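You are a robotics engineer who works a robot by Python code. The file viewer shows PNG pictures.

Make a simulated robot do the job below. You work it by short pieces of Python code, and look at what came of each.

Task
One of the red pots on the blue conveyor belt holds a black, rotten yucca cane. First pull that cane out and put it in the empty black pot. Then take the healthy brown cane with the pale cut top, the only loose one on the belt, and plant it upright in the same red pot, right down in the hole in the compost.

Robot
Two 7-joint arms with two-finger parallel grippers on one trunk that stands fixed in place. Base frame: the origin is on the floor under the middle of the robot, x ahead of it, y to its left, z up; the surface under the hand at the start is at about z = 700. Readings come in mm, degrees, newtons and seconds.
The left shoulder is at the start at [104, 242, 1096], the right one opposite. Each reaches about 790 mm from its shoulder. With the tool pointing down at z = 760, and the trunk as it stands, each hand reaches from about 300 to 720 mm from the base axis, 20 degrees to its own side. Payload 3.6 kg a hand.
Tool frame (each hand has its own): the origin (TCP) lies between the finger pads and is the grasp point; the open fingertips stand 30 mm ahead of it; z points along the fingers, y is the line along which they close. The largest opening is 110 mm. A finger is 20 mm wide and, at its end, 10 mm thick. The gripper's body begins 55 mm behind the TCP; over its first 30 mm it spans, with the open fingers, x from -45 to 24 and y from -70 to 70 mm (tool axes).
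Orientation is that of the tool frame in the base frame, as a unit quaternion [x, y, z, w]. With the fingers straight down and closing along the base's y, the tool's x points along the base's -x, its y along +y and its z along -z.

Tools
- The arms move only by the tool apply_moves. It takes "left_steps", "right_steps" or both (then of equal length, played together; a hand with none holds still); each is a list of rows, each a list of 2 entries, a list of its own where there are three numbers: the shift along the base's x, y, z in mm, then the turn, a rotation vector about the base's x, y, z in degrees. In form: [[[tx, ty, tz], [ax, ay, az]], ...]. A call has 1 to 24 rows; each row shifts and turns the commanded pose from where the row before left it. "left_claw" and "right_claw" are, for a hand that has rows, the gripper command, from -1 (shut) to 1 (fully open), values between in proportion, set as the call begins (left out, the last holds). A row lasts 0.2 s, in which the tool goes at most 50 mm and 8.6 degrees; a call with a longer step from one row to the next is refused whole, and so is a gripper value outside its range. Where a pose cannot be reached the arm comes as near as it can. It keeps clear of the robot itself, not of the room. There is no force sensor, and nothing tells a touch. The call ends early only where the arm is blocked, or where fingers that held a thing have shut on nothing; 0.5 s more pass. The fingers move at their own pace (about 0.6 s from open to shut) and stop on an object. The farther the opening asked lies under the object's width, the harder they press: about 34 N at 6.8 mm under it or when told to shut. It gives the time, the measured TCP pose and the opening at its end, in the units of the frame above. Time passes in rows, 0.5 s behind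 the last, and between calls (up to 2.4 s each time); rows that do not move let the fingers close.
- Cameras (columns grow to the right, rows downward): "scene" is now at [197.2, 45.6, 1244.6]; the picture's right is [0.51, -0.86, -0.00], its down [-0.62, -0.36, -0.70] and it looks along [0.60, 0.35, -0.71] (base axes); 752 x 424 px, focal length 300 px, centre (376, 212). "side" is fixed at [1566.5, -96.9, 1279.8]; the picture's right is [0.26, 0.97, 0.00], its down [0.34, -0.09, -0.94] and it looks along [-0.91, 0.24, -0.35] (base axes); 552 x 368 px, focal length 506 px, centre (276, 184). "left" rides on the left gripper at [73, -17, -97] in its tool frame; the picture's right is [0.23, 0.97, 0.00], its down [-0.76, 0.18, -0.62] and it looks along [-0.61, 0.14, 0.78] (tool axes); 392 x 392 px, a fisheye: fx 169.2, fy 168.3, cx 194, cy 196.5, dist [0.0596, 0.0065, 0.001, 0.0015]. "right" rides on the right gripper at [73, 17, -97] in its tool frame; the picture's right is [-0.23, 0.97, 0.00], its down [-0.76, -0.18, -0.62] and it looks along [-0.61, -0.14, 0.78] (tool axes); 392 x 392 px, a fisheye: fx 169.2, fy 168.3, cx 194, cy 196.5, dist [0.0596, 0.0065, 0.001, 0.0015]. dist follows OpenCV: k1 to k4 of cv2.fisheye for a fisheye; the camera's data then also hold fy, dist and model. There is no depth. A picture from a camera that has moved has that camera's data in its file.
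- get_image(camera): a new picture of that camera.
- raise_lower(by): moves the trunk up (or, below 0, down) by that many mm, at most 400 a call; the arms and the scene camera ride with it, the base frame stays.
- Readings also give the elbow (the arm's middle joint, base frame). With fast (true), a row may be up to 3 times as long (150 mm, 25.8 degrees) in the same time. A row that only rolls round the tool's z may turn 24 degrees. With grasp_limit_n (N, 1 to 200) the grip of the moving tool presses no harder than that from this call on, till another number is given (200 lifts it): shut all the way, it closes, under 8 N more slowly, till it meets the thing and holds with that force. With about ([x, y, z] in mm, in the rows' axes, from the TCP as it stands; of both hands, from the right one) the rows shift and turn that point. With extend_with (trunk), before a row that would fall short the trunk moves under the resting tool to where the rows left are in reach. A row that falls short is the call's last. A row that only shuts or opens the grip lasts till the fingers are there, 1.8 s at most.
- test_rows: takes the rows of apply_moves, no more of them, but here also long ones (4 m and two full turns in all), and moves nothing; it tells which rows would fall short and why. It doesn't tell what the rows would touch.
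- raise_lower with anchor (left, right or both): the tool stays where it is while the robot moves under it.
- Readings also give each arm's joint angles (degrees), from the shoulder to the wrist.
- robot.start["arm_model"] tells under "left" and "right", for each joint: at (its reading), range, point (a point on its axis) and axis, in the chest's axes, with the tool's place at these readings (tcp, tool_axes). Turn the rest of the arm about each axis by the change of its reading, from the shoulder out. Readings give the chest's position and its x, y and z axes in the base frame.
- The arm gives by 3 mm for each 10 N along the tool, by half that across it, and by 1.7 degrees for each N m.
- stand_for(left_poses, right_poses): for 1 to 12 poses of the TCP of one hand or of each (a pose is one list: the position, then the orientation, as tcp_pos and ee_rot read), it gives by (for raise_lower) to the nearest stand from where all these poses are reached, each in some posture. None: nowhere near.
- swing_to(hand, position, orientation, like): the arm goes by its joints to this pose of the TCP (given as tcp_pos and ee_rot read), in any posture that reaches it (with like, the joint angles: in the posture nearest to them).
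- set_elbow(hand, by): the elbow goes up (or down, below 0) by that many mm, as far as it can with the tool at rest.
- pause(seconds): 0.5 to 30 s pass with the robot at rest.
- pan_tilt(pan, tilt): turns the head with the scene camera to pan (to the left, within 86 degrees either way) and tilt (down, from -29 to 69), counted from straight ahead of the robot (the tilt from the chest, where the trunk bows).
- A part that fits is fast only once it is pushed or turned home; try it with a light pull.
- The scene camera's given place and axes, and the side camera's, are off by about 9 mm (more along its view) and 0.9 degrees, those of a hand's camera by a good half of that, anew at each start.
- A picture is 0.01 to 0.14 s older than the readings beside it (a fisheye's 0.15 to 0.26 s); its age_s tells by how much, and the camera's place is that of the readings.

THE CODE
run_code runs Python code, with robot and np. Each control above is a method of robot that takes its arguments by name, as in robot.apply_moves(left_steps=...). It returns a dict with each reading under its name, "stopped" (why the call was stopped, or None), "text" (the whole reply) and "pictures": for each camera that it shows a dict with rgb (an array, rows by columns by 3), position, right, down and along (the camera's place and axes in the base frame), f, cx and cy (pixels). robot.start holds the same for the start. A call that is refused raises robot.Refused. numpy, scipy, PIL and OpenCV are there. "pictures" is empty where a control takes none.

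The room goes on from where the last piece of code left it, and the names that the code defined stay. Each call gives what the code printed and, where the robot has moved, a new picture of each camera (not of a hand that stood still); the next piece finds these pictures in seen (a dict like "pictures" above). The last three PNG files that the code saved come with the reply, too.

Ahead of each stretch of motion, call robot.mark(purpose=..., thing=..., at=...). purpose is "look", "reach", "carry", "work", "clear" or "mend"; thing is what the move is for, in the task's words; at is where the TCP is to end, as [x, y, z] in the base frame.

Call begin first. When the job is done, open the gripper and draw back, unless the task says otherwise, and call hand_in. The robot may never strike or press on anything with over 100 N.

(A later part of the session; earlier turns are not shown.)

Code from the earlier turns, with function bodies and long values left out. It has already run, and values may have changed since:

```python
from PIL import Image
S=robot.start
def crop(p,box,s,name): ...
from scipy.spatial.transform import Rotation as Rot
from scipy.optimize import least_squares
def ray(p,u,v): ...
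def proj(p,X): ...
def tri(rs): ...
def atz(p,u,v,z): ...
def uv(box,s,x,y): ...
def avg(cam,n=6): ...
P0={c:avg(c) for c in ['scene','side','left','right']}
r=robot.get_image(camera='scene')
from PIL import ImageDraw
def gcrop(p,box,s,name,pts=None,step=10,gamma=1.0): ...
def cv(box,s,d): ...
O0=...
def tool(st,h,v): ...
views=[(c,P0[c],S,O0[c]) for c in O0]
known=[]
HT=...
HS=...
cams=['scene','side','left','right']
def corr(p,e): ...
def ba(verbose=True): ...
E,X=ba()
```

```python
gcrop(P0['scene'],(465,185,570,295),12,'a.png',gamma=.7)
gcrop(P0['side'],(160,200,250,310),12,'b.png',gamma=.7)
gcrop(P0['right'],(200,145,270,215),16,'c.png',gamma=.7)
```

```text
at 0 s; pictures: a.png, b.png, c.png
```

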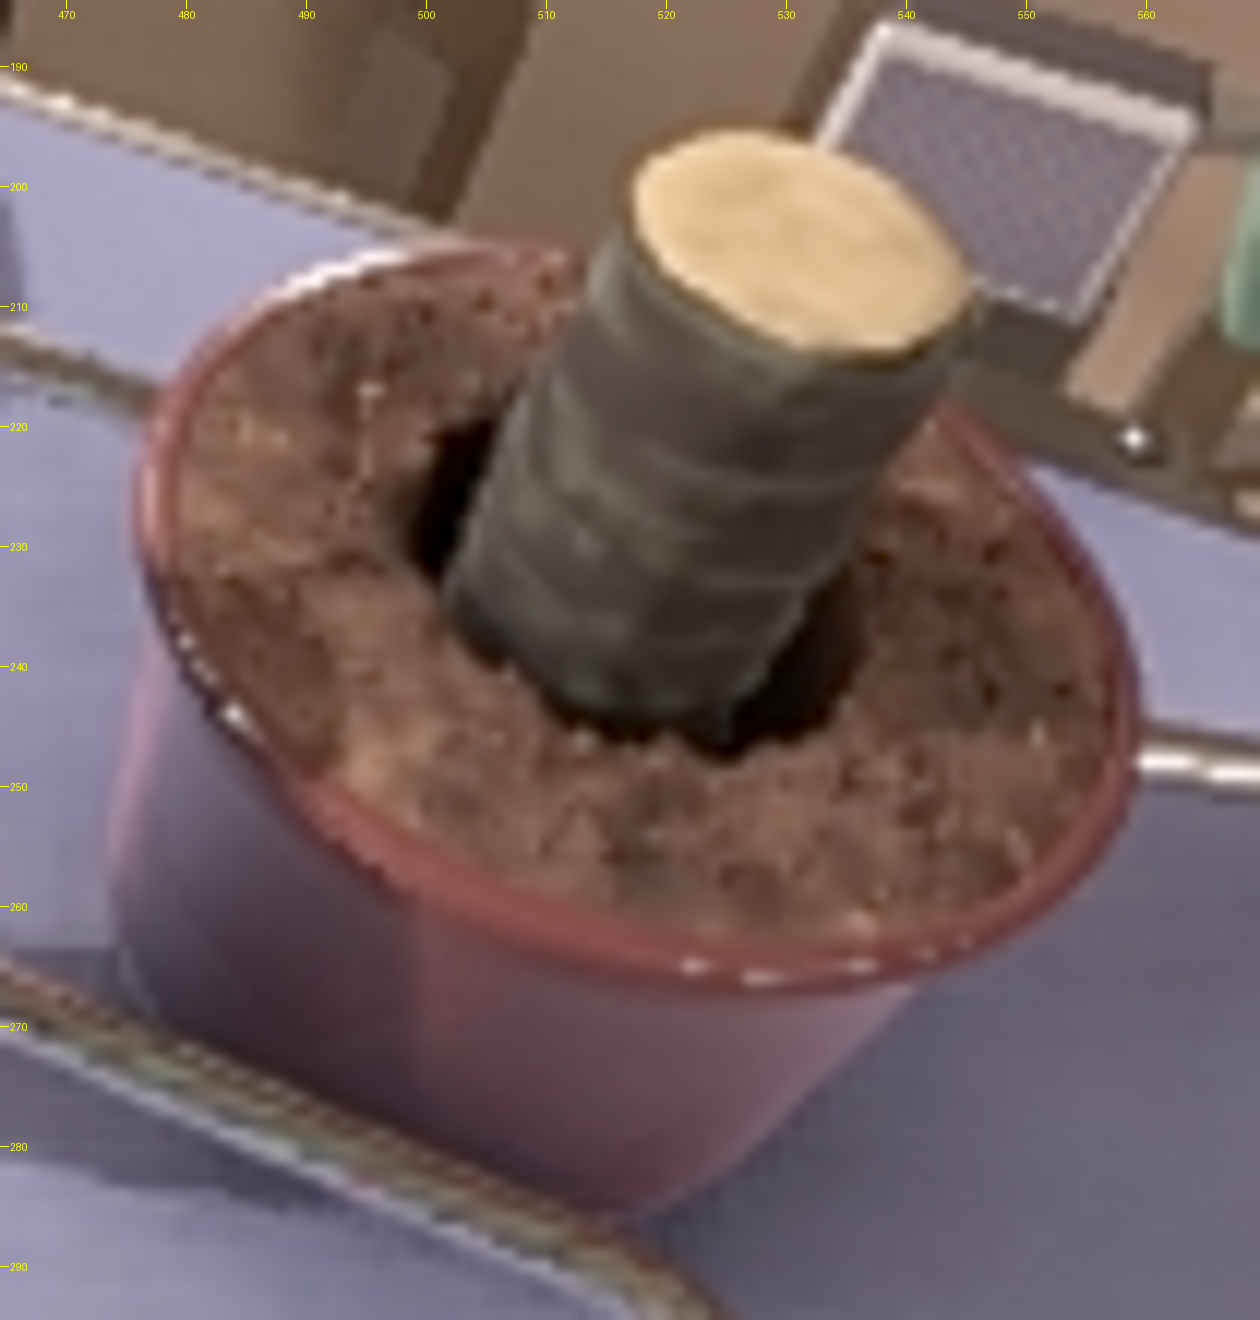

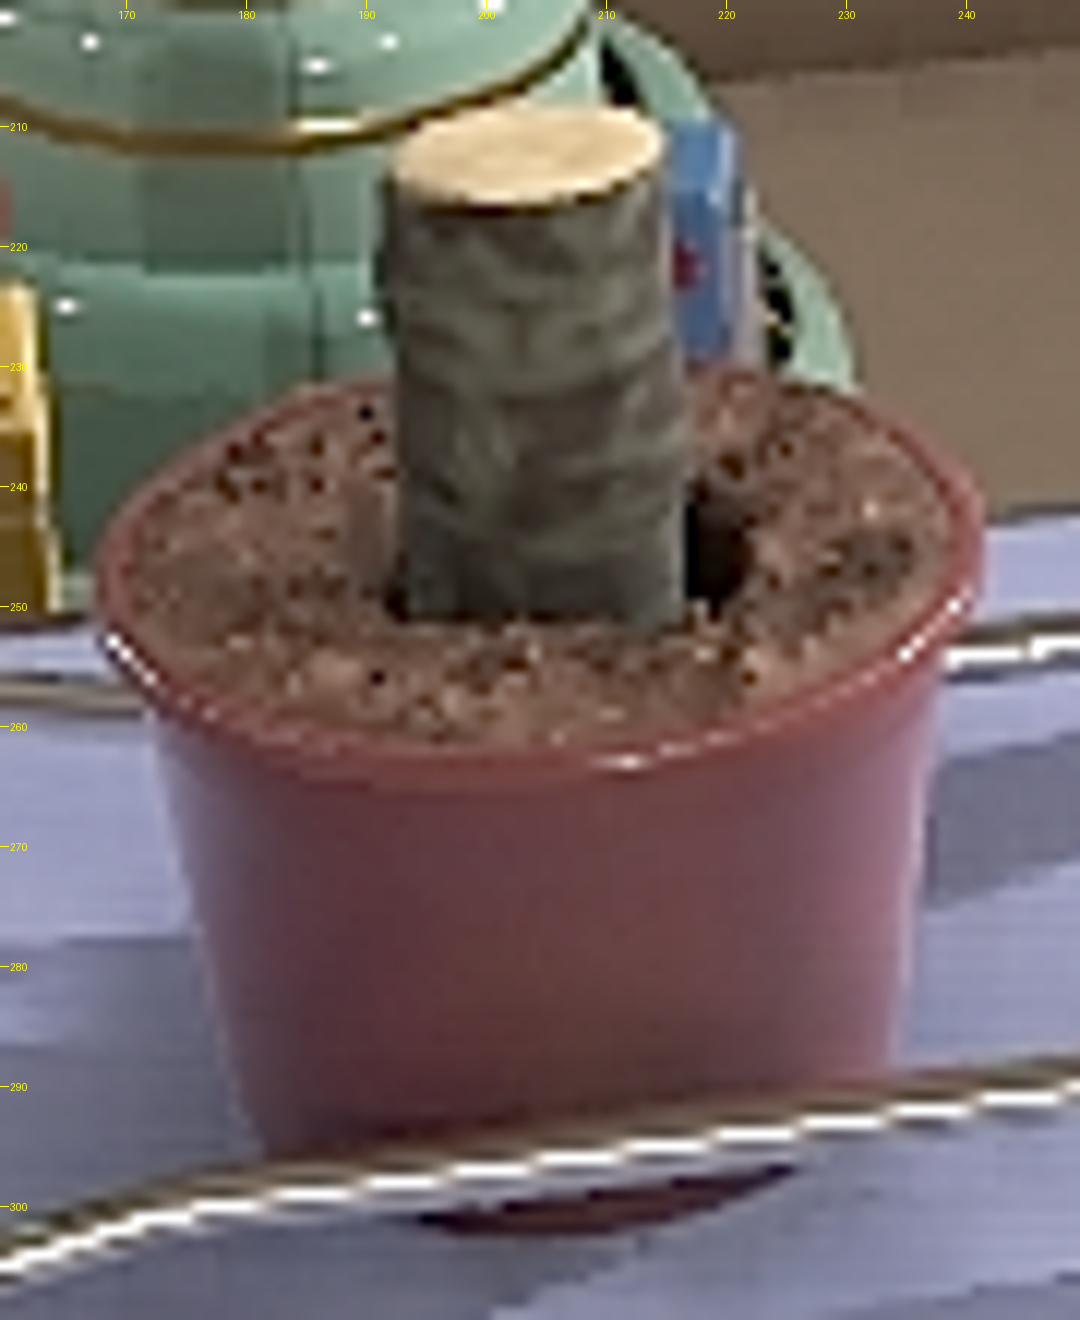

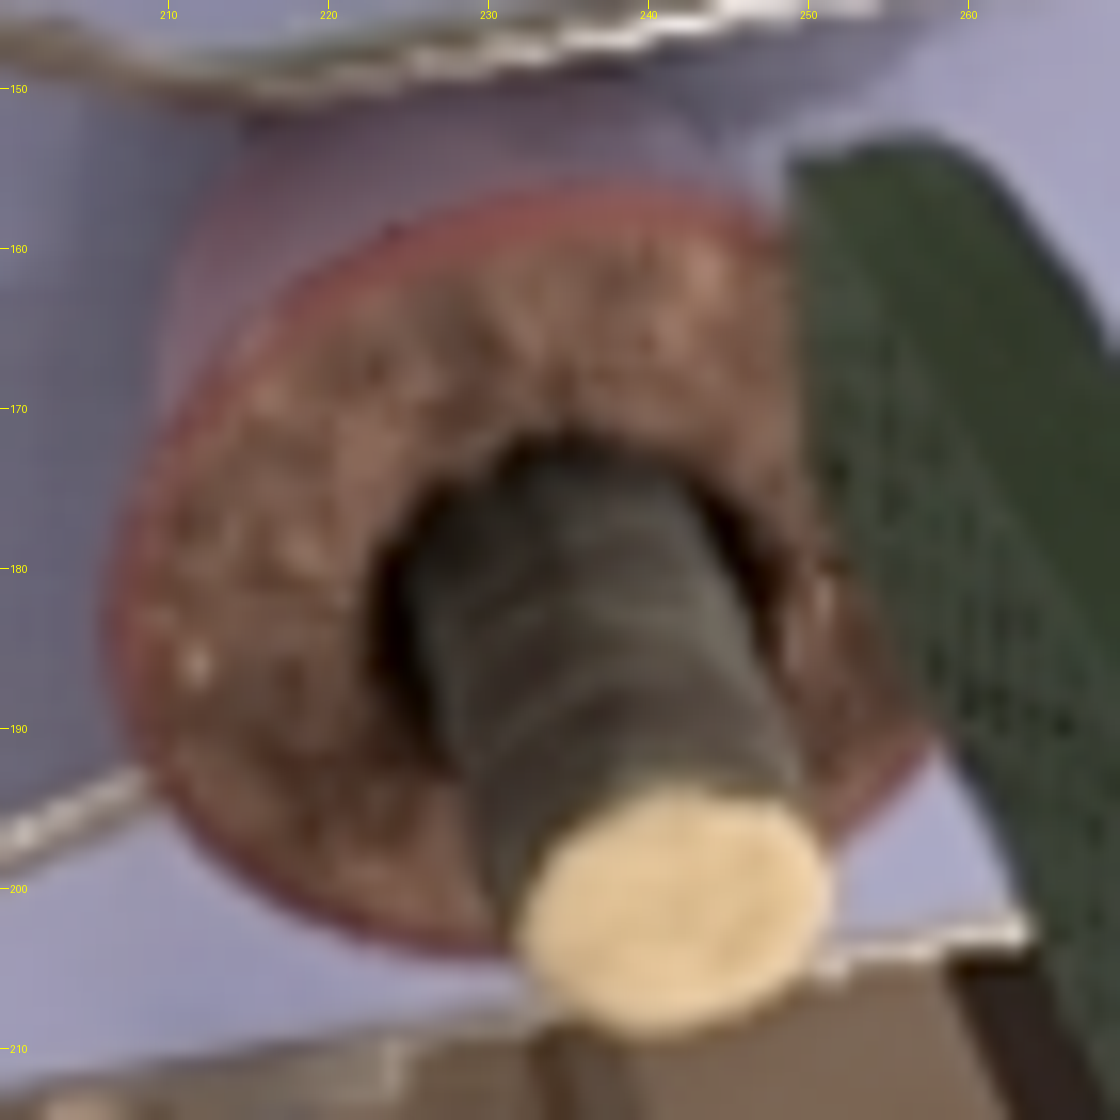

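```python
def cl(box,s,L): return [(box[0]+x/s-.5,box[1]+y/s-.5) for x,y in L]
def circ(c,r,n=360):
    t=np.linspace(0,2*np.pi,n,endpoint=False);return np.array(c)+np.c_[r*np.cos(t),r*np.sin(t),0*t]
def fitc(obs,x0,z=None):
    def res(x):
        out=[]
        for p,L in obs:
            C=proj(p,circ([x[0],x[1],x[2] if z is None else z],x[3],720)).astype(float)
            for u in L:
                i=np.argmin(((C-u)**2).sum(1)); t=C[(i+1)%720]-C[i-1]; t/=np.linalg.norm(t)
                d=np.array(u)-C[i]; out.append(t[0]*d[1]-t[1]*d[0])
        return np.array(out)
    s=least_squares(res,x0,diff_step=None);return s.x,np.round(np.sqrt(np.mean(s.fun**2)),2)
Q={c:corr(P0[c],E[c]) for c in cams}
rimR={'scene':cl((465,185),12,[(137,500),(180,370),(290,278),(480,240),(1020,465),(1110,600),(1141,730),(1080,885),(920,980),(760,995),(560,965),(380,885),(220,735),(155,605)]),
'side':cl((160,200),12,[(95,590),(150,478),(300,392),(830,382),(940,448),(986,540),(945,645),(800,735),(520,790),(300,775),(150,705)]),
'right':cl((200,145),16,[(100,620),(150,450),(280,295),(450,205),(620,182),(780,220),(930,765),(850,845),(480,962),(300,925),(160,805)])}
print('redrim',fitc([(Q[c],rimR[c]) for c in rimR],[650,0,800,70]))
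hole={'scene':cl((465,185),12,[(490,418),(430,450),(405,520),(440,590),(510,675),(560,725),(640,738),(730,760),(820,725),(862,640),(860,570)]),
'side':cl((160,200),12,[(385,600),(450,622),(560,622),(660,630),(745,590),(750,540),(700,485)]),
'right':cl((200,145),16,[(450,775),(370,680),(375,560),(440,485),(540,430),(650,445),(750,510),(783,590),(775,660)])}
print('hole',fitc([(Q[c],hole[c]) for c in hole],[650,0,800,30]))
top={'scene':cl((465,185),12,[(633,195),(670,145),(740,130),(850,160),(930,220),(967,285),(920,340),(840,352),(740,320),(665,260)]),
'side':cl((160,200),12,[(392,165),(440,120),(540,102),(630,112),(665,140),(620,182),(510,205),(430,195)]),
'right':cl((200,145),16,[(522,935),(570,840),(680,785),(790,805),(833,890),(770,995),(650,1038),(555,1005)])}
print('badtop',fitc([(Q[c],top[c]) for c in top],[650,0,870,22]))
rimB={'scene':cl((310,130),5,[(71,185),(110,120),(230,84),(340,110),(385,175),(350,240),(230,280),(110,250)]),
'side':cl((150,170),5,[(985,295),(1030,248),(1130,230),(1260,255),(1337,325),(1290,378),(1180,394),(1050,366)]),
'left':cl((40,110),6,[(828,495),(880,405),(980,375),(1080,410),(1117,490),(1070,575),(970,606),(870,575)])}
print('blackrim',fitc([(Q[c],rimB[c]) for c in rimB],[690,370,800,70]))
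baseB={'scene':cl((310,130),5,[(140,365),(180,392),(230,402),(290,392),(335,355)]),'side':cl((150,170),5,[(1025,520),(1080,556),(1160,569),(1230,558),(1268,530)])}
print('blackbase',fitc([(Q[c],baseB[c]) for c in baseB],[690,370,700,50]))
gt={'scene':cl((310,130),5,[(380,348),(400,312),(445,301),(490,318),(503,350),(480,382),(440,391),(398,378)]),'side':cl((150,170),5,[(643,80),(692,62),(742,80),(692,96)]),'left':cl((40,110),6,[(549,275),(605,225),(663,285),(610,339)]),'right':cl((0,90),4,[(1292,240),(1330,190),(1354,220),(1312,269)])}
print('goodtop',fitc([(Q[c],gt[c]) for c in gt],[550,200,870,22]))
gb={'scene':cl((310,130),5,[(378,655),(395,670),(425,676),(455,670),(473,652)]),'side':cl((150,170),5,[(645,432),(665,441),(688,443),(715,440),(733,430)])}
print('goodbase',fitc([(Q[c],gb[c]) for c in gb],[550,200,700,22]))
```

```text
redrim (array([651.9,  -0. , 799.2,  75.6]), np.float64(0.59))
hole (array([652.3,  -0.2, 802.7,  34.5]), np.float64(0.8))
badtop (array([652.9,   0.7, 874.3,  22.1]), np.float64(0.45))
blackrim (array([674.8, 377. , 798.9,  74.8]), np.float64(0.62))
blackbase (array([674.8, 377.3, 702.8,  55.8]), np.float64(0.23))
goodtop (array([550.5, 202.9, 874.5,  22. ]), np.float64(0.34))
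goodbase (array([553. , 202.4, 702.5,  22.8]), np.float64(0.19))
at 0 s; pictures: none, as the robot has not moved
```

```python
R0=Rot.from_quat([0,1,0,0])
def ori(yaw,tilt): return Rot.from_euler('z',yaw,degrees=True)*Rot.from_euler('y',-tilt,degrees=True)*R0
def longrows(p,R,W):
    rows=[]
    for q,R2 in W:
        rows.append([(np.array(q)-p).tolist(),np.degrees((R2*R.inv()).as_rotvec()).tolist()]);p=np.array(q,float);R=R2
    return rows
print(ori(-30,30).as_matrix().round(2))
for tilt in (0,20,30,45):
  for y1,y2,y3 in ((-40,0,-20),(-25,-10,-25),(-40,-40,-40)):
    W=[([630,15,930],ori(y1,tilt)),([652,0,849],ori(y1,tilt)),([652,0,985],ori(y1,tilt)),([675,377,985],ori(y2,tilt)),([675,377,845],ori(y2,tilt)),([640,377,940],ori(y2,tilt)),([530,215,940],ori(y3,tilt)),([551,203,849],ori(y3,tilt)),([551,203,980],ori(y3,tilt)),([652,0,980],ori(y1,tilt)),([652,0,850],ori(y1,tilt))]
    r=robot.test_rows(left_steps=longrows(np.array(S['left_tcp_pos']),Rot.from_quat(S['left_ee_rot']),W))
    print(tilt,y1,y2,y3,r['text'])
gcrop(P0['left'],(170,155,235,220),14,'a.png',gamma=.45)
gcrop(P0['scene'],(318,140,393,215),12,'b.png',gamma=.45)
```

```text
[[-0.8  0.5  0.4]
 [ 0.4  0.9 -0.2]
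 [-0.5 -0.  -0.9]]
0 -40 0 -20 every row is in reach
0 -25 -10 -25 every row is in reach
0 -40 -40 -40 every row is in reach
20 -40 0 -20 every row is in reach
20 -25 -10 -25 every row is in reach
20 -40 -40 -40 every row is in reach
30 -40 0 -20 every row is in reach
30 -25 -10 -25 every row is in reach
30 -40 -40 -40 every row is in reach
45 -40 0 -20 every row is in reach
45 -25 -10 -25 every row is in reach
45 -40 -40 -40 every row is in reach
at 0 s; pictures: scene, side, a.png, b.png
```

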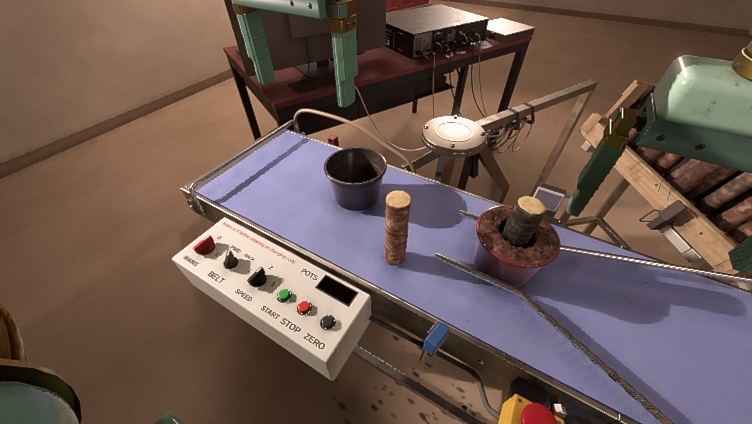

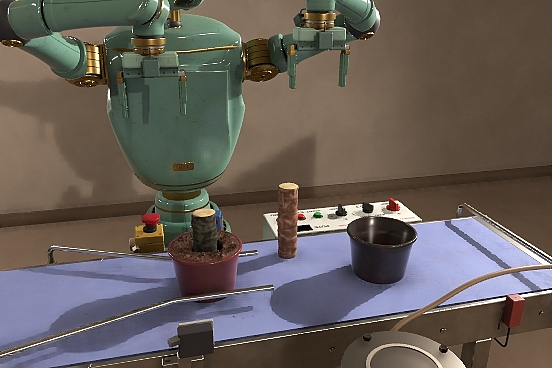

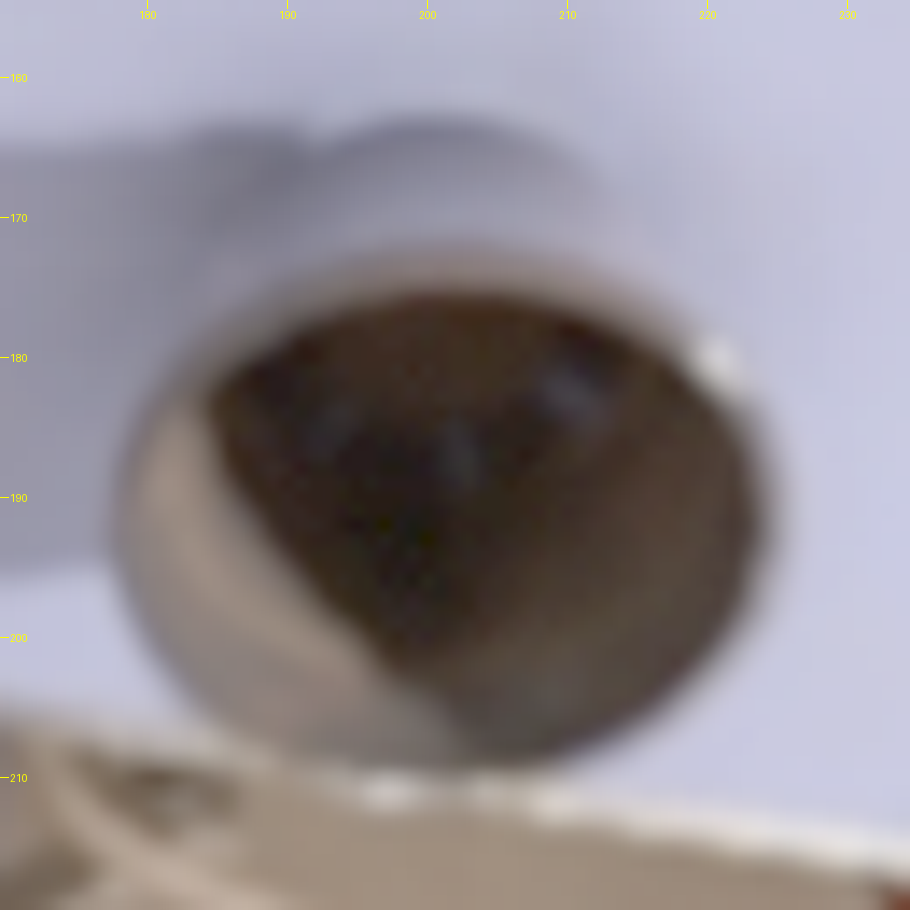

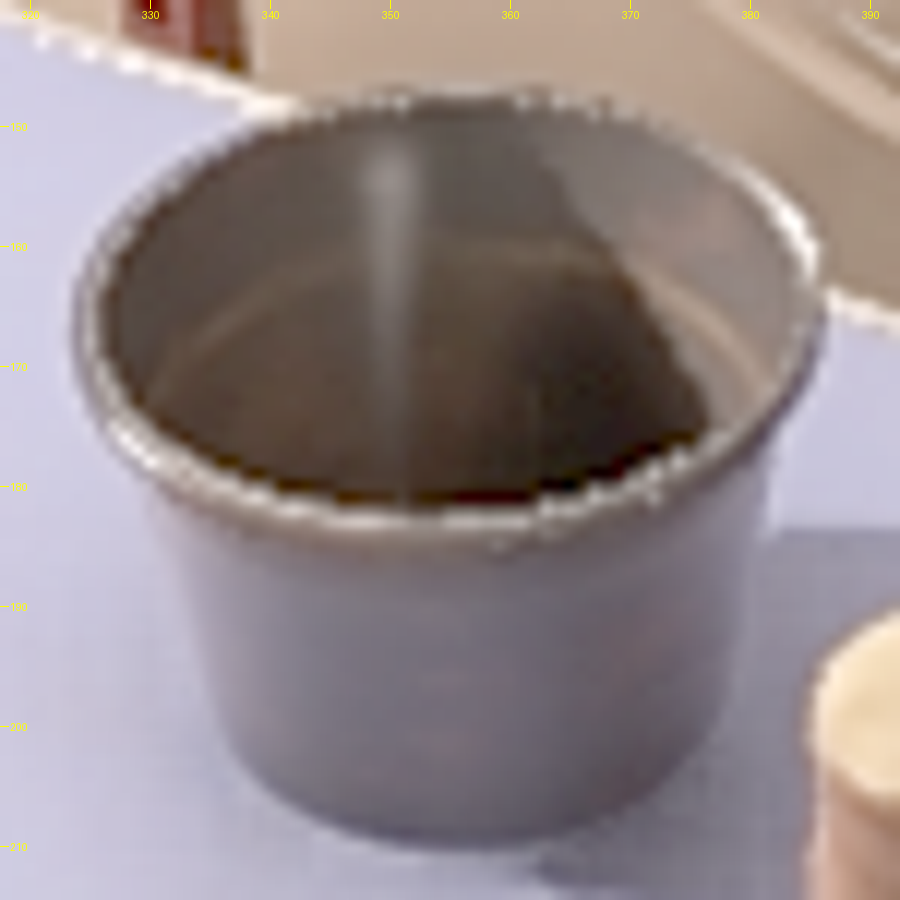

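```python
from scipy.spatial.transform import Slerp
cmd=[np.array(S['left_tcp_pos'],float),Rot.from_quat(S['left_ee_rot'])]
def poly(pts,rad):
    pts=[np.array(p,float) for p in pts]; out=[pts[0]]
    for i in range(1,len(pts)-1):
        a,b,c=pts[i-1:i+2]; la=np.linalg.norm(b-a);lc=np.linalg.norm(c-b)
        r=rad[i-1] if np.ndim(rad) else rad
        p=b+(a-b)/la*min(r,la*(1 if i==1 else .5)); q=b+(c-b)/lc*min(r,lc*(1 if i==len(pts)-2 else .5))
        out+=[(1-t)**2*p+2*t*(1-t)*b+t*t*q for t in np.linspace(0,1,20)]
    return np.array(out+[pts[-1]])
def plan(pts,R2=None,step=40,rad=50,n=None,rwin=(0,1)):
    R2=cmd[1] if R2 is None else R2
    C=poly([cmd[0]]+list(pts),rad); s=np.r_[0,np.cumsum(np.linalg.norm(np.diff(C,axis=0),axis=1))]
    ang=np.degrees((R2*cmd[1].inv()).magnitude())
    if n is None: n=int(np.ceil(max(s[-1]/step,ang/7/(rwin[1]-rwin[0]))))+2
    w=np.minimum(1,np.minimum(np.arange(1,n+1),np.arange(n,0,-1))/3.); f=np.cumsum(w)/w.sum()
    sl=Slerp([0,1],Rot.concatenate([cmd[1],R2]))
    W=[(np.array([np.interp(x*s[-1],s,C[:,k]) for k in range(3)]),sl(float(np.clip((x-rwin[0])/(rwin[1]-rwin[0]),0,1)))) for x in f]
    return W
def show(r): print({k:r[k] for k in ('stopped','clock','left_tcp_pos','left_ee_rot','left_width','left_joint angles','left_elbow','right_tcp_pos','chest position')})
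def go(W,**kw):
    global st
    st=robot.apply_moves(left_steps=longrows(cmd[0],cmd[1],W),**kw)
    if st['stopped']: print(st['text']); cmd[0]=np.array(st['left_tcp_pos'],float);cmd[1]=Rot.from_quat(st['left_ee_rot'])
    else: cmd[0],cmd[1]=np.array(W[-1][0],float),W[-1][1]
    show(st); print('cmd',cmd[0],'rot err',np.degrees((Rot.from_quat(st['left_ee_rot'])*cmd[1].inv()).as_rotvec()))
Rr=ori(-35,25); Gb=np.array([652.5,0.5,849.]); pre=Gb-Rr.apply([0,0,75])
W=plan([[580,110,1030],pre],Rr,rad=90,rwin=(0,.85))
print(pre,len(W)); t=robot.test_rows(left_steps=longrows(cmd[0],cmd[1],W))['text'];print(t)
if 'every row' in t:
    robot.mark(purpose='reach',thing='black, rotten yucca cane',at=Gb.tolist())
    go(W,left_claw=0.5)
```

```text
[626.5  18.7 917. ] 12
every row is in reach
{'stopped': None, 'clock': 3.5, 'left_tcp_pos': [624.5, 18.6, 917.7], 'left_ee_rot': [0.293, 0.932, -0.065, 0.205], 'left_width': 82.8, 'left_joint angles': [98.0, 18.1, -82.9, 83.0, 96.9, -86.6, 55.9], 'left_elbow': [407.0, 314.3, 1072.1], 'right_tcp_pos': [469.2, -76.5, 1060.6], 'chest position': [85.1, 0.1, 1100.2]}
cmd [626.5  18.7 917. ] rot err [0.  0.2 0.1]
at 4 s; pictures: scene, left, side
```

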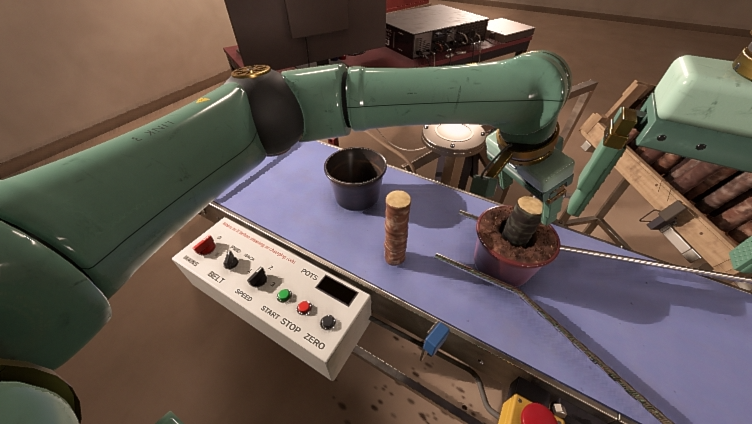

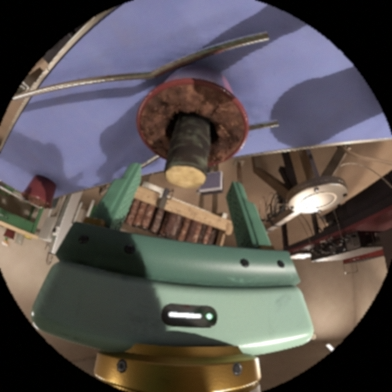

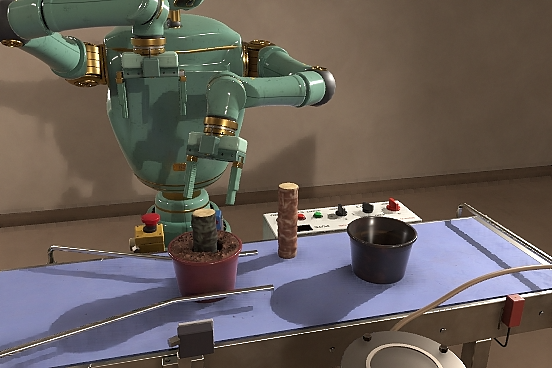

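```python
S1=st;P1={c:avg(c) for c in ['scene','side','left']}
M=np.vstack([circ([652.5,.5,874.3],22,40),circ([652,0,799.2],75.6,80),[X['r1'],X['r2'],X['bend']]])
def fing(st):
    w=st['left_width']/2
    return np.array([tool(st,'left',[a*9,b*(w+c),30]) for a in(-1,1) for b in(-1,1) for c in (0,10)])
M=np.vstack([M,fing(st)])
gcrop(P1['left'],(100,20,300,220),7,'a.png',proj(corr(P1['left'],E['left']),M),gamma=.8)
gcrop(P1['side'],(160,120,270,270),9,'b.png',proj(corr(P1['side'],E['side']),M),gamma=.8)
gcrop(P1['scene'],(460,140,590,280),9,'c.png',proj(corr(P1['scene'],E['scene']),M),gamma=.8)
print(P1['left']['position'],seen['left']['position'])
```

```text
[528.1  66.9 973.8] [528.1  66.9 973.8]
at 4 s; pictures: a.png, b.png, c.png
```

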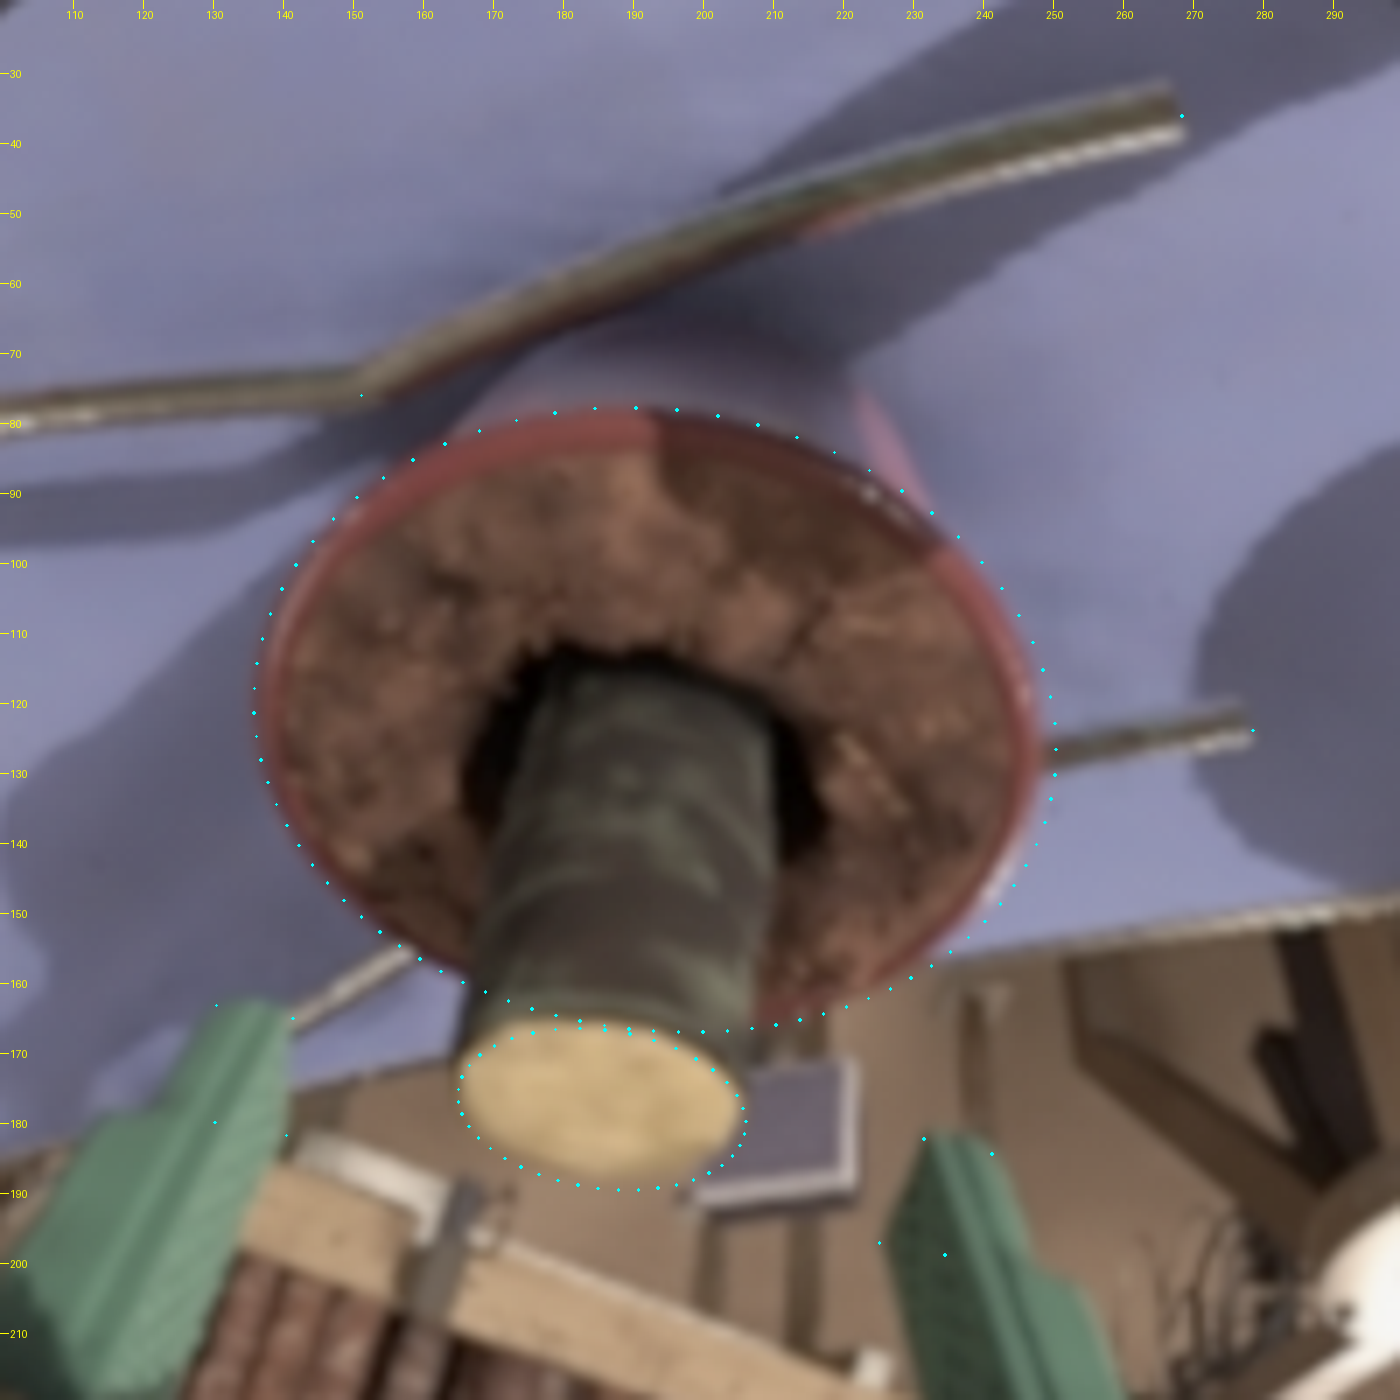

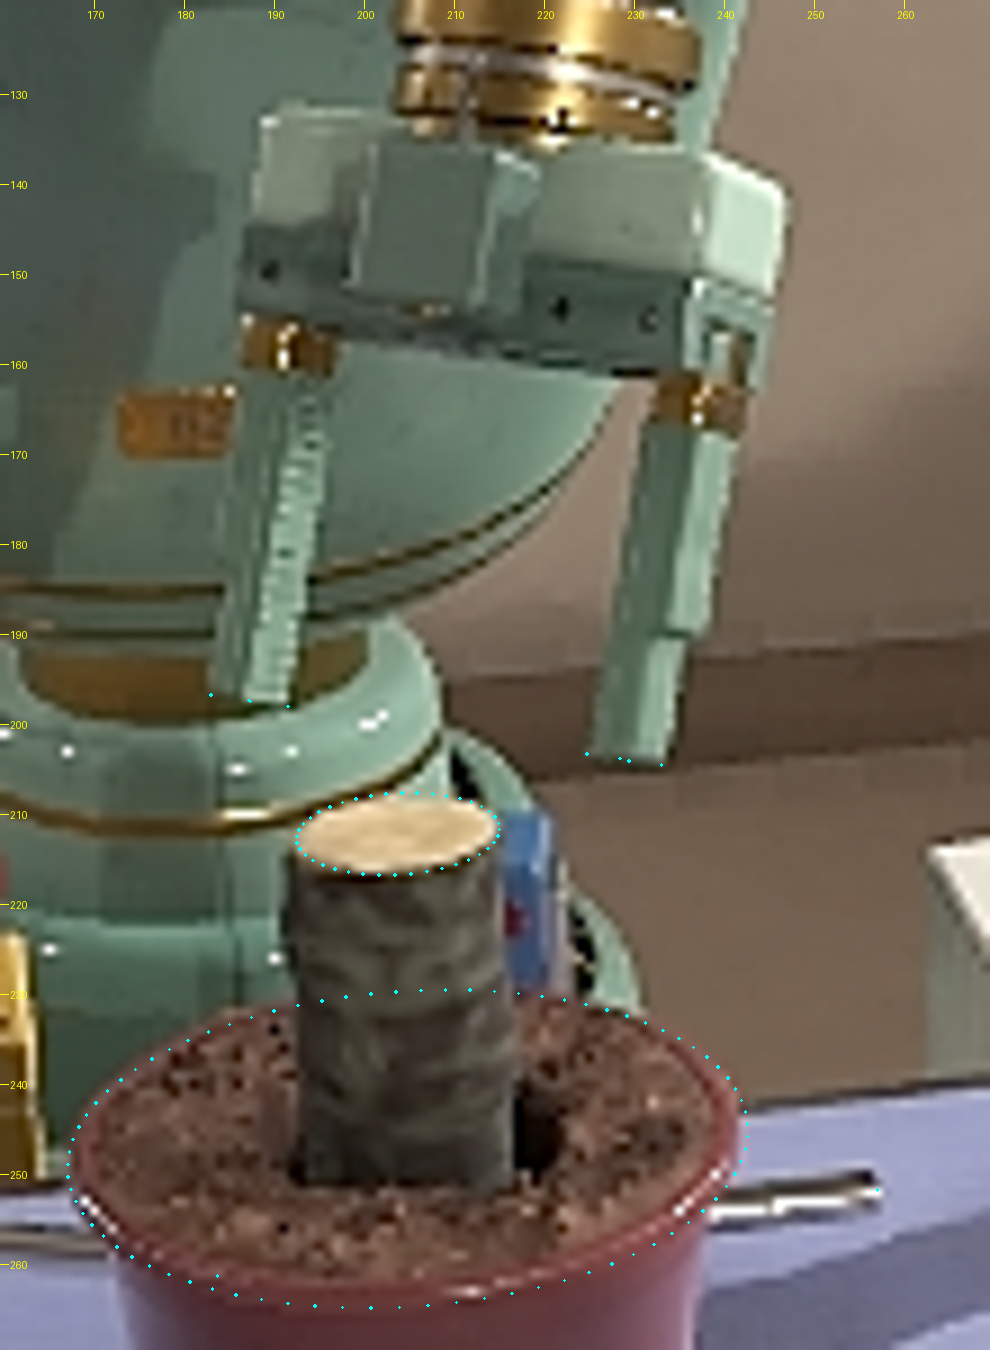

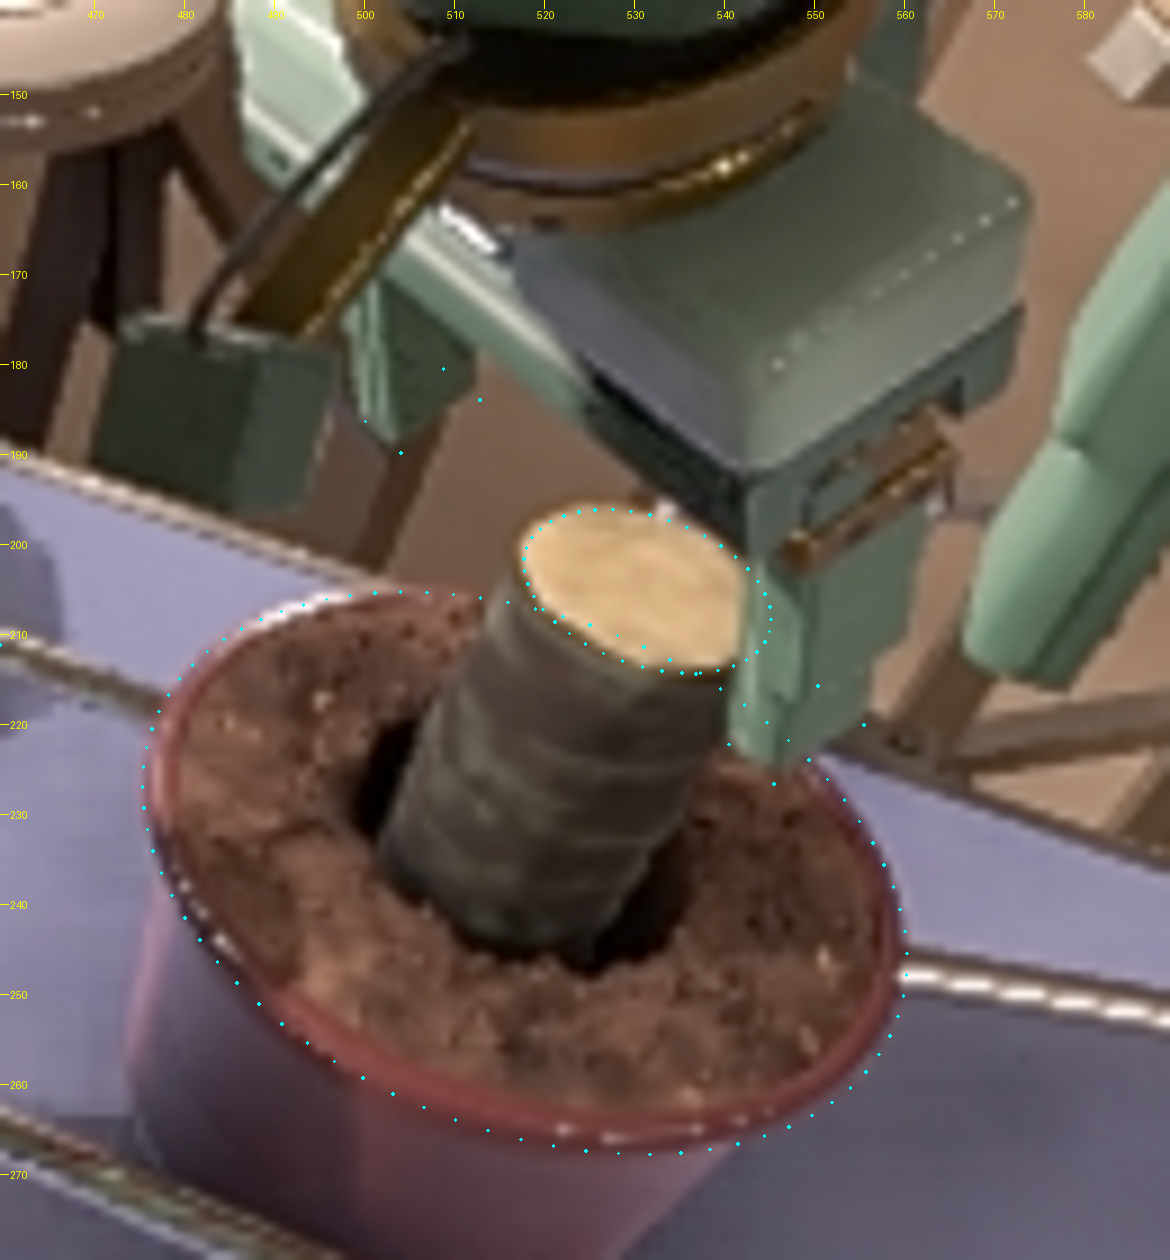

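```python
views.append(('left',P1['left'],S1,cv((100,20),7,dict(bad=(599,1098),r1=(1178,110),r2=(1248,723),bend=(358,388)))))
for k,v in cv((160,120),9,{-1:(252,700),1:(631,760)}).items(): known.append(('side',P1['side'],tool(S1,'left',[0,k*(S1['left_width']/2+5),30]),v,.5))
for k,v in cv((460,140),9,{(9,41.4):(395,443),(-9,41.4):(477,385),(9,-51.4):(772,770)}).items(): known.append(('scene',P1['scene'],tool(S1,'left',[k[0],k[1],30]),v,1.))
E,X=ba();print({k:X[k] for k in('bad','good','A','B','C','D')})
Q={c:corr(P0[c],E[c]) for c in cams}
print('redrim',fitc([(Q[c],rimR[c]) for c in rimR],[650,0,800,70]))
print('blackrim',fitc([(Q[c],rimB[c]) for c in rimB],[690,370,800,70]))
print('goodtop',fitc([(Q[c],gt[c]) for c in gt],[550,200,870,22]))
print('goodbase',fitc([(Q[c],gb[c]) for c in gb],[550,200,700,22]))
```

```text
('scene', 0, 'bad') [-0.1  0.9]
('scene', 0, 'bend') [-1.2 -0.3]
('right', 2, 'bend') [-2.  -0.2]
('scene', 'known') [-1.2 -0.9]
('scene', 'known') [ 0.4 -1.8]
('left', 'tip', 1, -1) [ 1.8 -0.1]
cost 37.09096368916694 g [  8.9  22.8 -63.3  45.   24.6]
scene [5.49, 3.17, 12.54, -0.58, -0.02, 0.0]
side [0.31, 0.12, -2.67, -0.39, -0.12, -0.41]
left [6.45, -4.57, -8.37, 0.58, -0.04, 0.44]
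right [8.2, -3.35, 3.07, 0.41, 0.34, 0.12]
{'bad': array([650.7,   0.4, 872.4]), 'good': array([549.7, 202.7, 873.1]), 'A': array([306. , 201.2, 697.7]), 'B': array([447.5, 201. , 699.8]), 'C': array([306.5, 614.9, 698.9]), 'D': array([447. , 615.9, 698.1])}
redrim (array([650.5,  -0.5, 798.2,  75.5]), np.float64(0.57))
blackrim (array([674.1, 376.8, 797.9,  74.8]), np.float64(0.61))
goodtop (array([549.9, 202.7, 873.8,  22. ]), np.float64(0.32))
goodbase (array([551.7, 202.2, 701.6,  22.9]), np.float64(0.18))
at 4 s; pictures: none, as the robot has not moved
```

```python
Gb=np.array([651.5,0.2,848.])
robot.mark(purpose='reach',thing='black, rotten yucca cane',at=Gb.tolist())
go(plan([Gb],n=5))
go([(cmd[0],cmd[1])],left_claw=-1,grasp_limit_n=30)
```

```text
{'stopped': None, 'clock': 5.0, 'left_tcp_pos': [649.9, 1.5, 849.3], 'left_ee_rot': [0.293, 0.932, -0.066, 0.205], 'left_width': 82.8, 'left_joint angles': [90.8, 11.9, -83.6, 70.7, 89.0, -78.6, 47.7], 'left_elbow': [406.4, 280.2, 1030.7], 'right_tcp_pos': [469.1, -76.5, 1060.7], 'chest position': [85.0, 0.1, 1100.3]}
cmd [651.5   0.2 848. ] rot err [-0.1  0.2  0.1]
{'stopped': None, 'clock': 6.5, 'left_tcp_pos': [650.0, 1.8, 848.4], 'left_ee_rot': [0.294, 0.931, -0.065, 0.204], 'left_width': 48.7, 'left_joint angles': [90.9, 11.8, -83.6, 70.7, 88.9, -78.7, 47.8], 'left_elbow': [408.3, 279.0, 1032.4], 'right_tcp_pos': [468.9, -76.5, 1060.7], 'chest position': [84.9, 0.1, 1100.3]}
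cmd [651.5   0.2 848. ] rot err [ 0.1  0.2 -0.1]
at 7 s; pictures: scene, left, side
```

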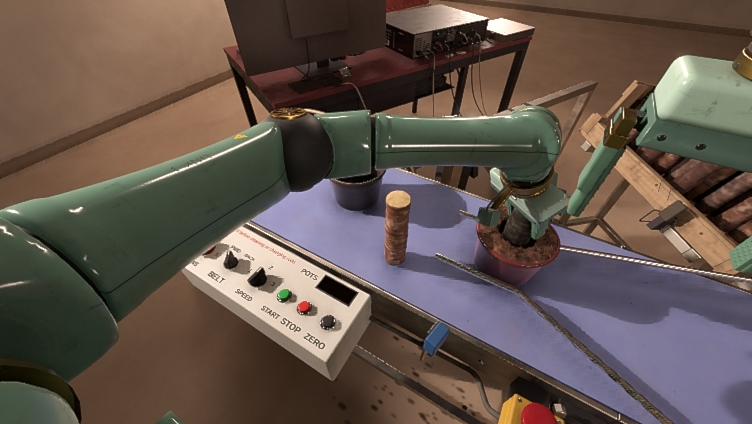

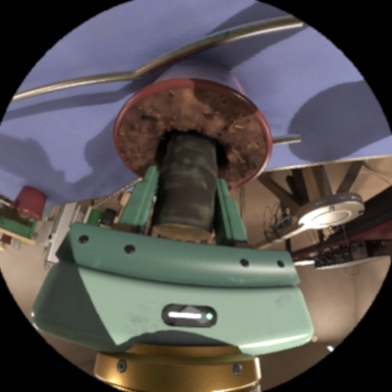

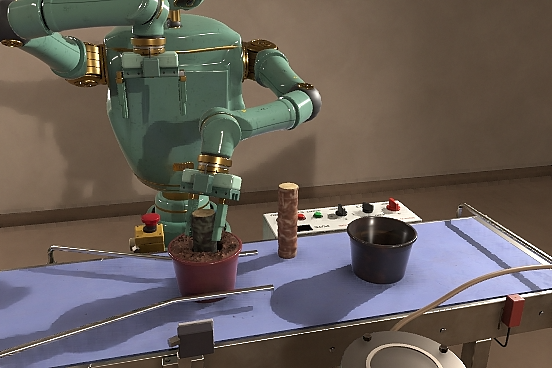

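```python
S2=st;P2={c:avg(c) for c in ['scene','side','left']}
robot.mark(purpose='work',thing='black, rotten yucca cane',at=[651.5,0.2,983])
go(plan([Gb+[0,0,35]],n=4))
gcrop(avg('side'),(160,150,270,310),7,'a.png',proj(corr(P1['side'],E['side']),circ([650.5,-.5,798.2],75.5,60)),gamma=.8)
```

```text
{'stopped': None, 'clock': 7.6, 'left_tcp_pos': [650.6, 0.2, 883.4], 'left_ee_rot': [0.294, 0.931, -0.064, 0.205], 'left_width': 48.7, 'left_joint angles': [94.2, 12.3, -82.3, 72.1, 92.8, -82.9, 49.4], 'left_elbow': [410.0, 281.1, 1048.0], 'right_tcp_pos': [469.3, -76.6, 1060.7], 'chest position': [85.2, -0.0, 1100.2]}
cmd [651.5   0.2 883. ] rot err [ 0.2  0.1 -0. ]
at 8 s; pictures: scene, left, side, a.png
```

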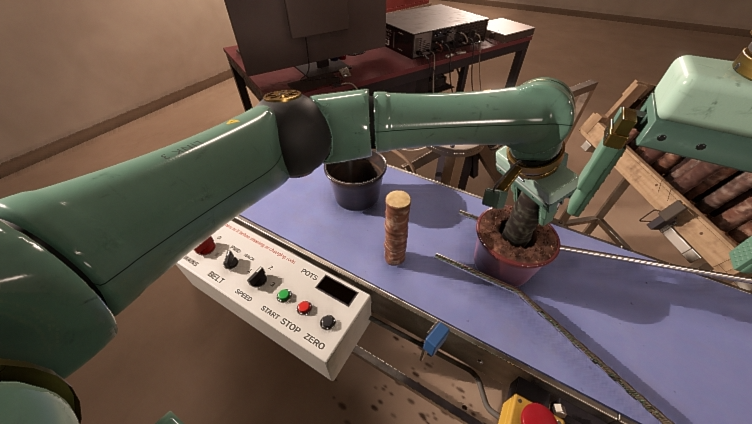

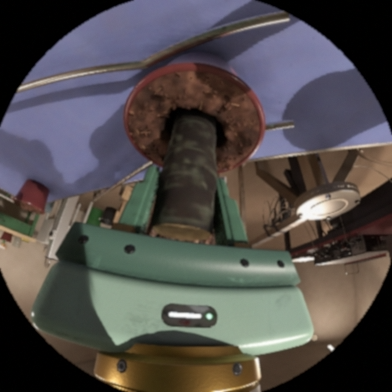

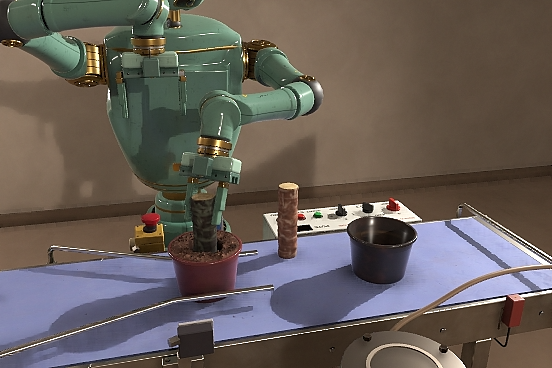

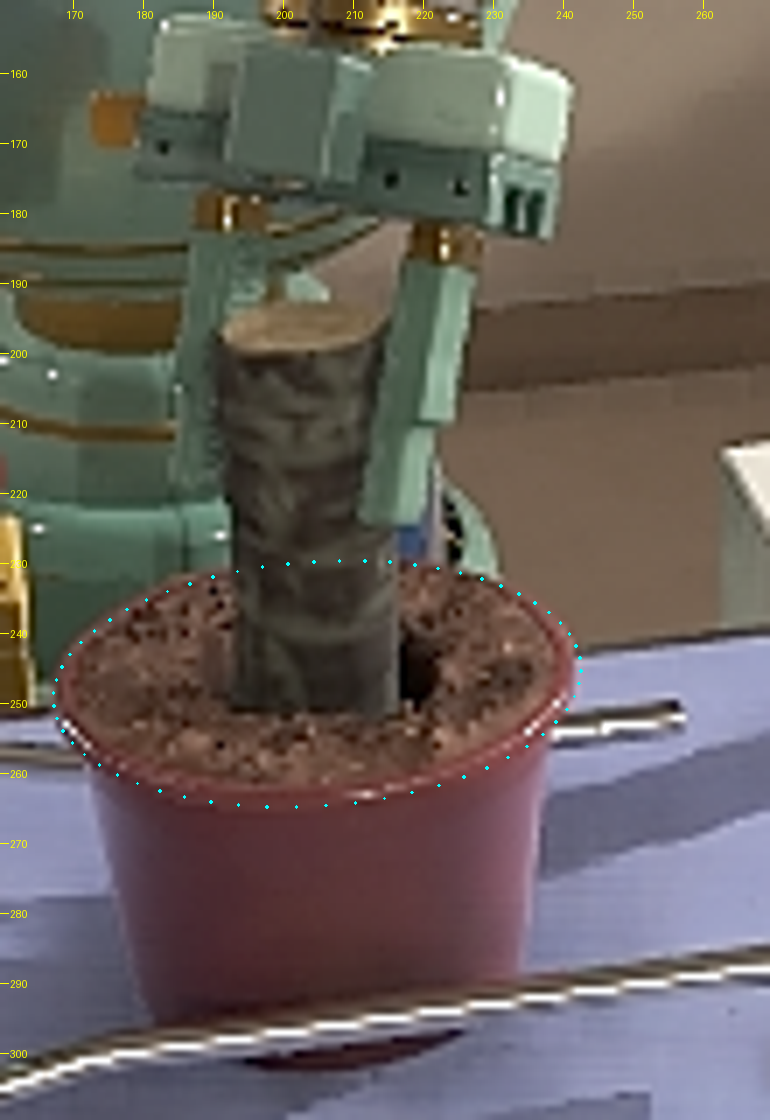

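```python
Rb=ori(-15,25)
W=plan([[651.5,0.2,992],[674.5,377,982]],Rb,rad=36,rwin=(.25,1),step=38)
t=robot.test_rows(left_steps=longrows(cmd[0],cmd[1],W))['text'];print(t,[w[0] for w in W])
if 'every row' in t:
    robot.mark(purpose='carry',thing='black, rotten yucca cane',at=[674.5,377,845])
    go(W)
S3=st;P3={c:avg(c) for c in ['scene','side','left']}
tp=np.array(st['left_tcp_pos'])
M=np.vstack([circ(tp+[0,0,25],23,30),circ(tp+[0,0,-125],23,30),circ([674,376.8,798],74.8,60)])
gcrop(P3['side'],(330,130,440,290),8,'a.png',proj(corr(P3['side'],E['side']),M),gamma=.8)
gcrop(P3['left'],(120,60,270,250),6,'b.png',proj(corr(P3['left'],E['left']),M),gamma=.6)
gcrop(P3['scene'],(465,185,570,295),10,'c.png',proj(corr(P3['scene'],E['scene']),circ([650.5,-.5,800],30,30)),gamma=.6)
```

```text
every row is in reach [array([651.5,   0.2, 895.1]), array([651.5,   0.2, 919.4]), array([651.5,   0.2, 955.7]), array([652.4,  14.9, 986.9]), array([654.6,  50.5, 990.7]), array([656.8,  86.8, 989.7]), array([659. , 123.1, 988.7]), array([661.2, 159.3, 987.8]), array([663.4, 195.6, 986.8]), array([665.6, 231.9, 985.9]), array([667.9, 268.2, 984.9]), array([670.1, 304.4, 983.9]), array([672.3, 340.7, 983. ]), array([673.8, 364.9, 982.3]), array([674.5, 377. , 982. ])]
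clock: 11.0
left_tcp_pos: [670.8, 295.0, 987.1]
left_ee_rot: [0.169, 0.961, -0.037, 0.215]
left_width: 0.0
left_joint angles: [101.4, 46.2, -74.4, 79.3, 108.6, -94.4, 40.8]
left_elbow: [341.9, 446.5, 1090.4]
right_tcp_pos: [469.1, -76.4, 1060.6]
right_ee_rot: [0.0, 1.0, 0.001, 0.0]
right_width: 110.1
right_joint angles: [128.6, 25.0, -92.3, 100.5, -104.5, 115.4, -142.5]
right_elbow: [370.4, -349.0, 1217.6]
left joints allow a turn about the tool's z of: [210.0, -130.0]
trunk travel left (down, up): [-213.0, 550.0]
chest position: [85.6, -0.5, 1100.2]
chest axes: [[0.9716, 0.0, -0.2368], [0.0, 1.0, -0.0001], [0.2368, 0.0001, 0.9716]]
head pan, tilt: [30.5, 45.6]
stopped in row 12 (left hand): the held thing left the tool; the commanded pose is now the measured one
{'stopped': 'stopped in row 12 (left hand): the held thing left the tool; the commanded pose is now the measured one', 'clock': 11.0, 'left_tcp_pos': [670.8, 295.0, 987.1], 'left_ee_rot': [0.169, 0.961, -0.037, 0.215], 'left_width': 0.0, 'left_joint angles': [101.4, 46.2, -74.4, 79.3, 108.6, -94.4, 40.8], 'left_elbow': [341.9, 446.5, 1090.4], 'right_tcp_pos': [469.1, -76.4, 1060.6], 'chest position': [85.6, -0.5, 1100.2]}
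cmd [670.8 295.  987.1] rot err [0. 0. 0.]
at 12 s; pictures: scene, left, side, a.png, b.png, c.png
```

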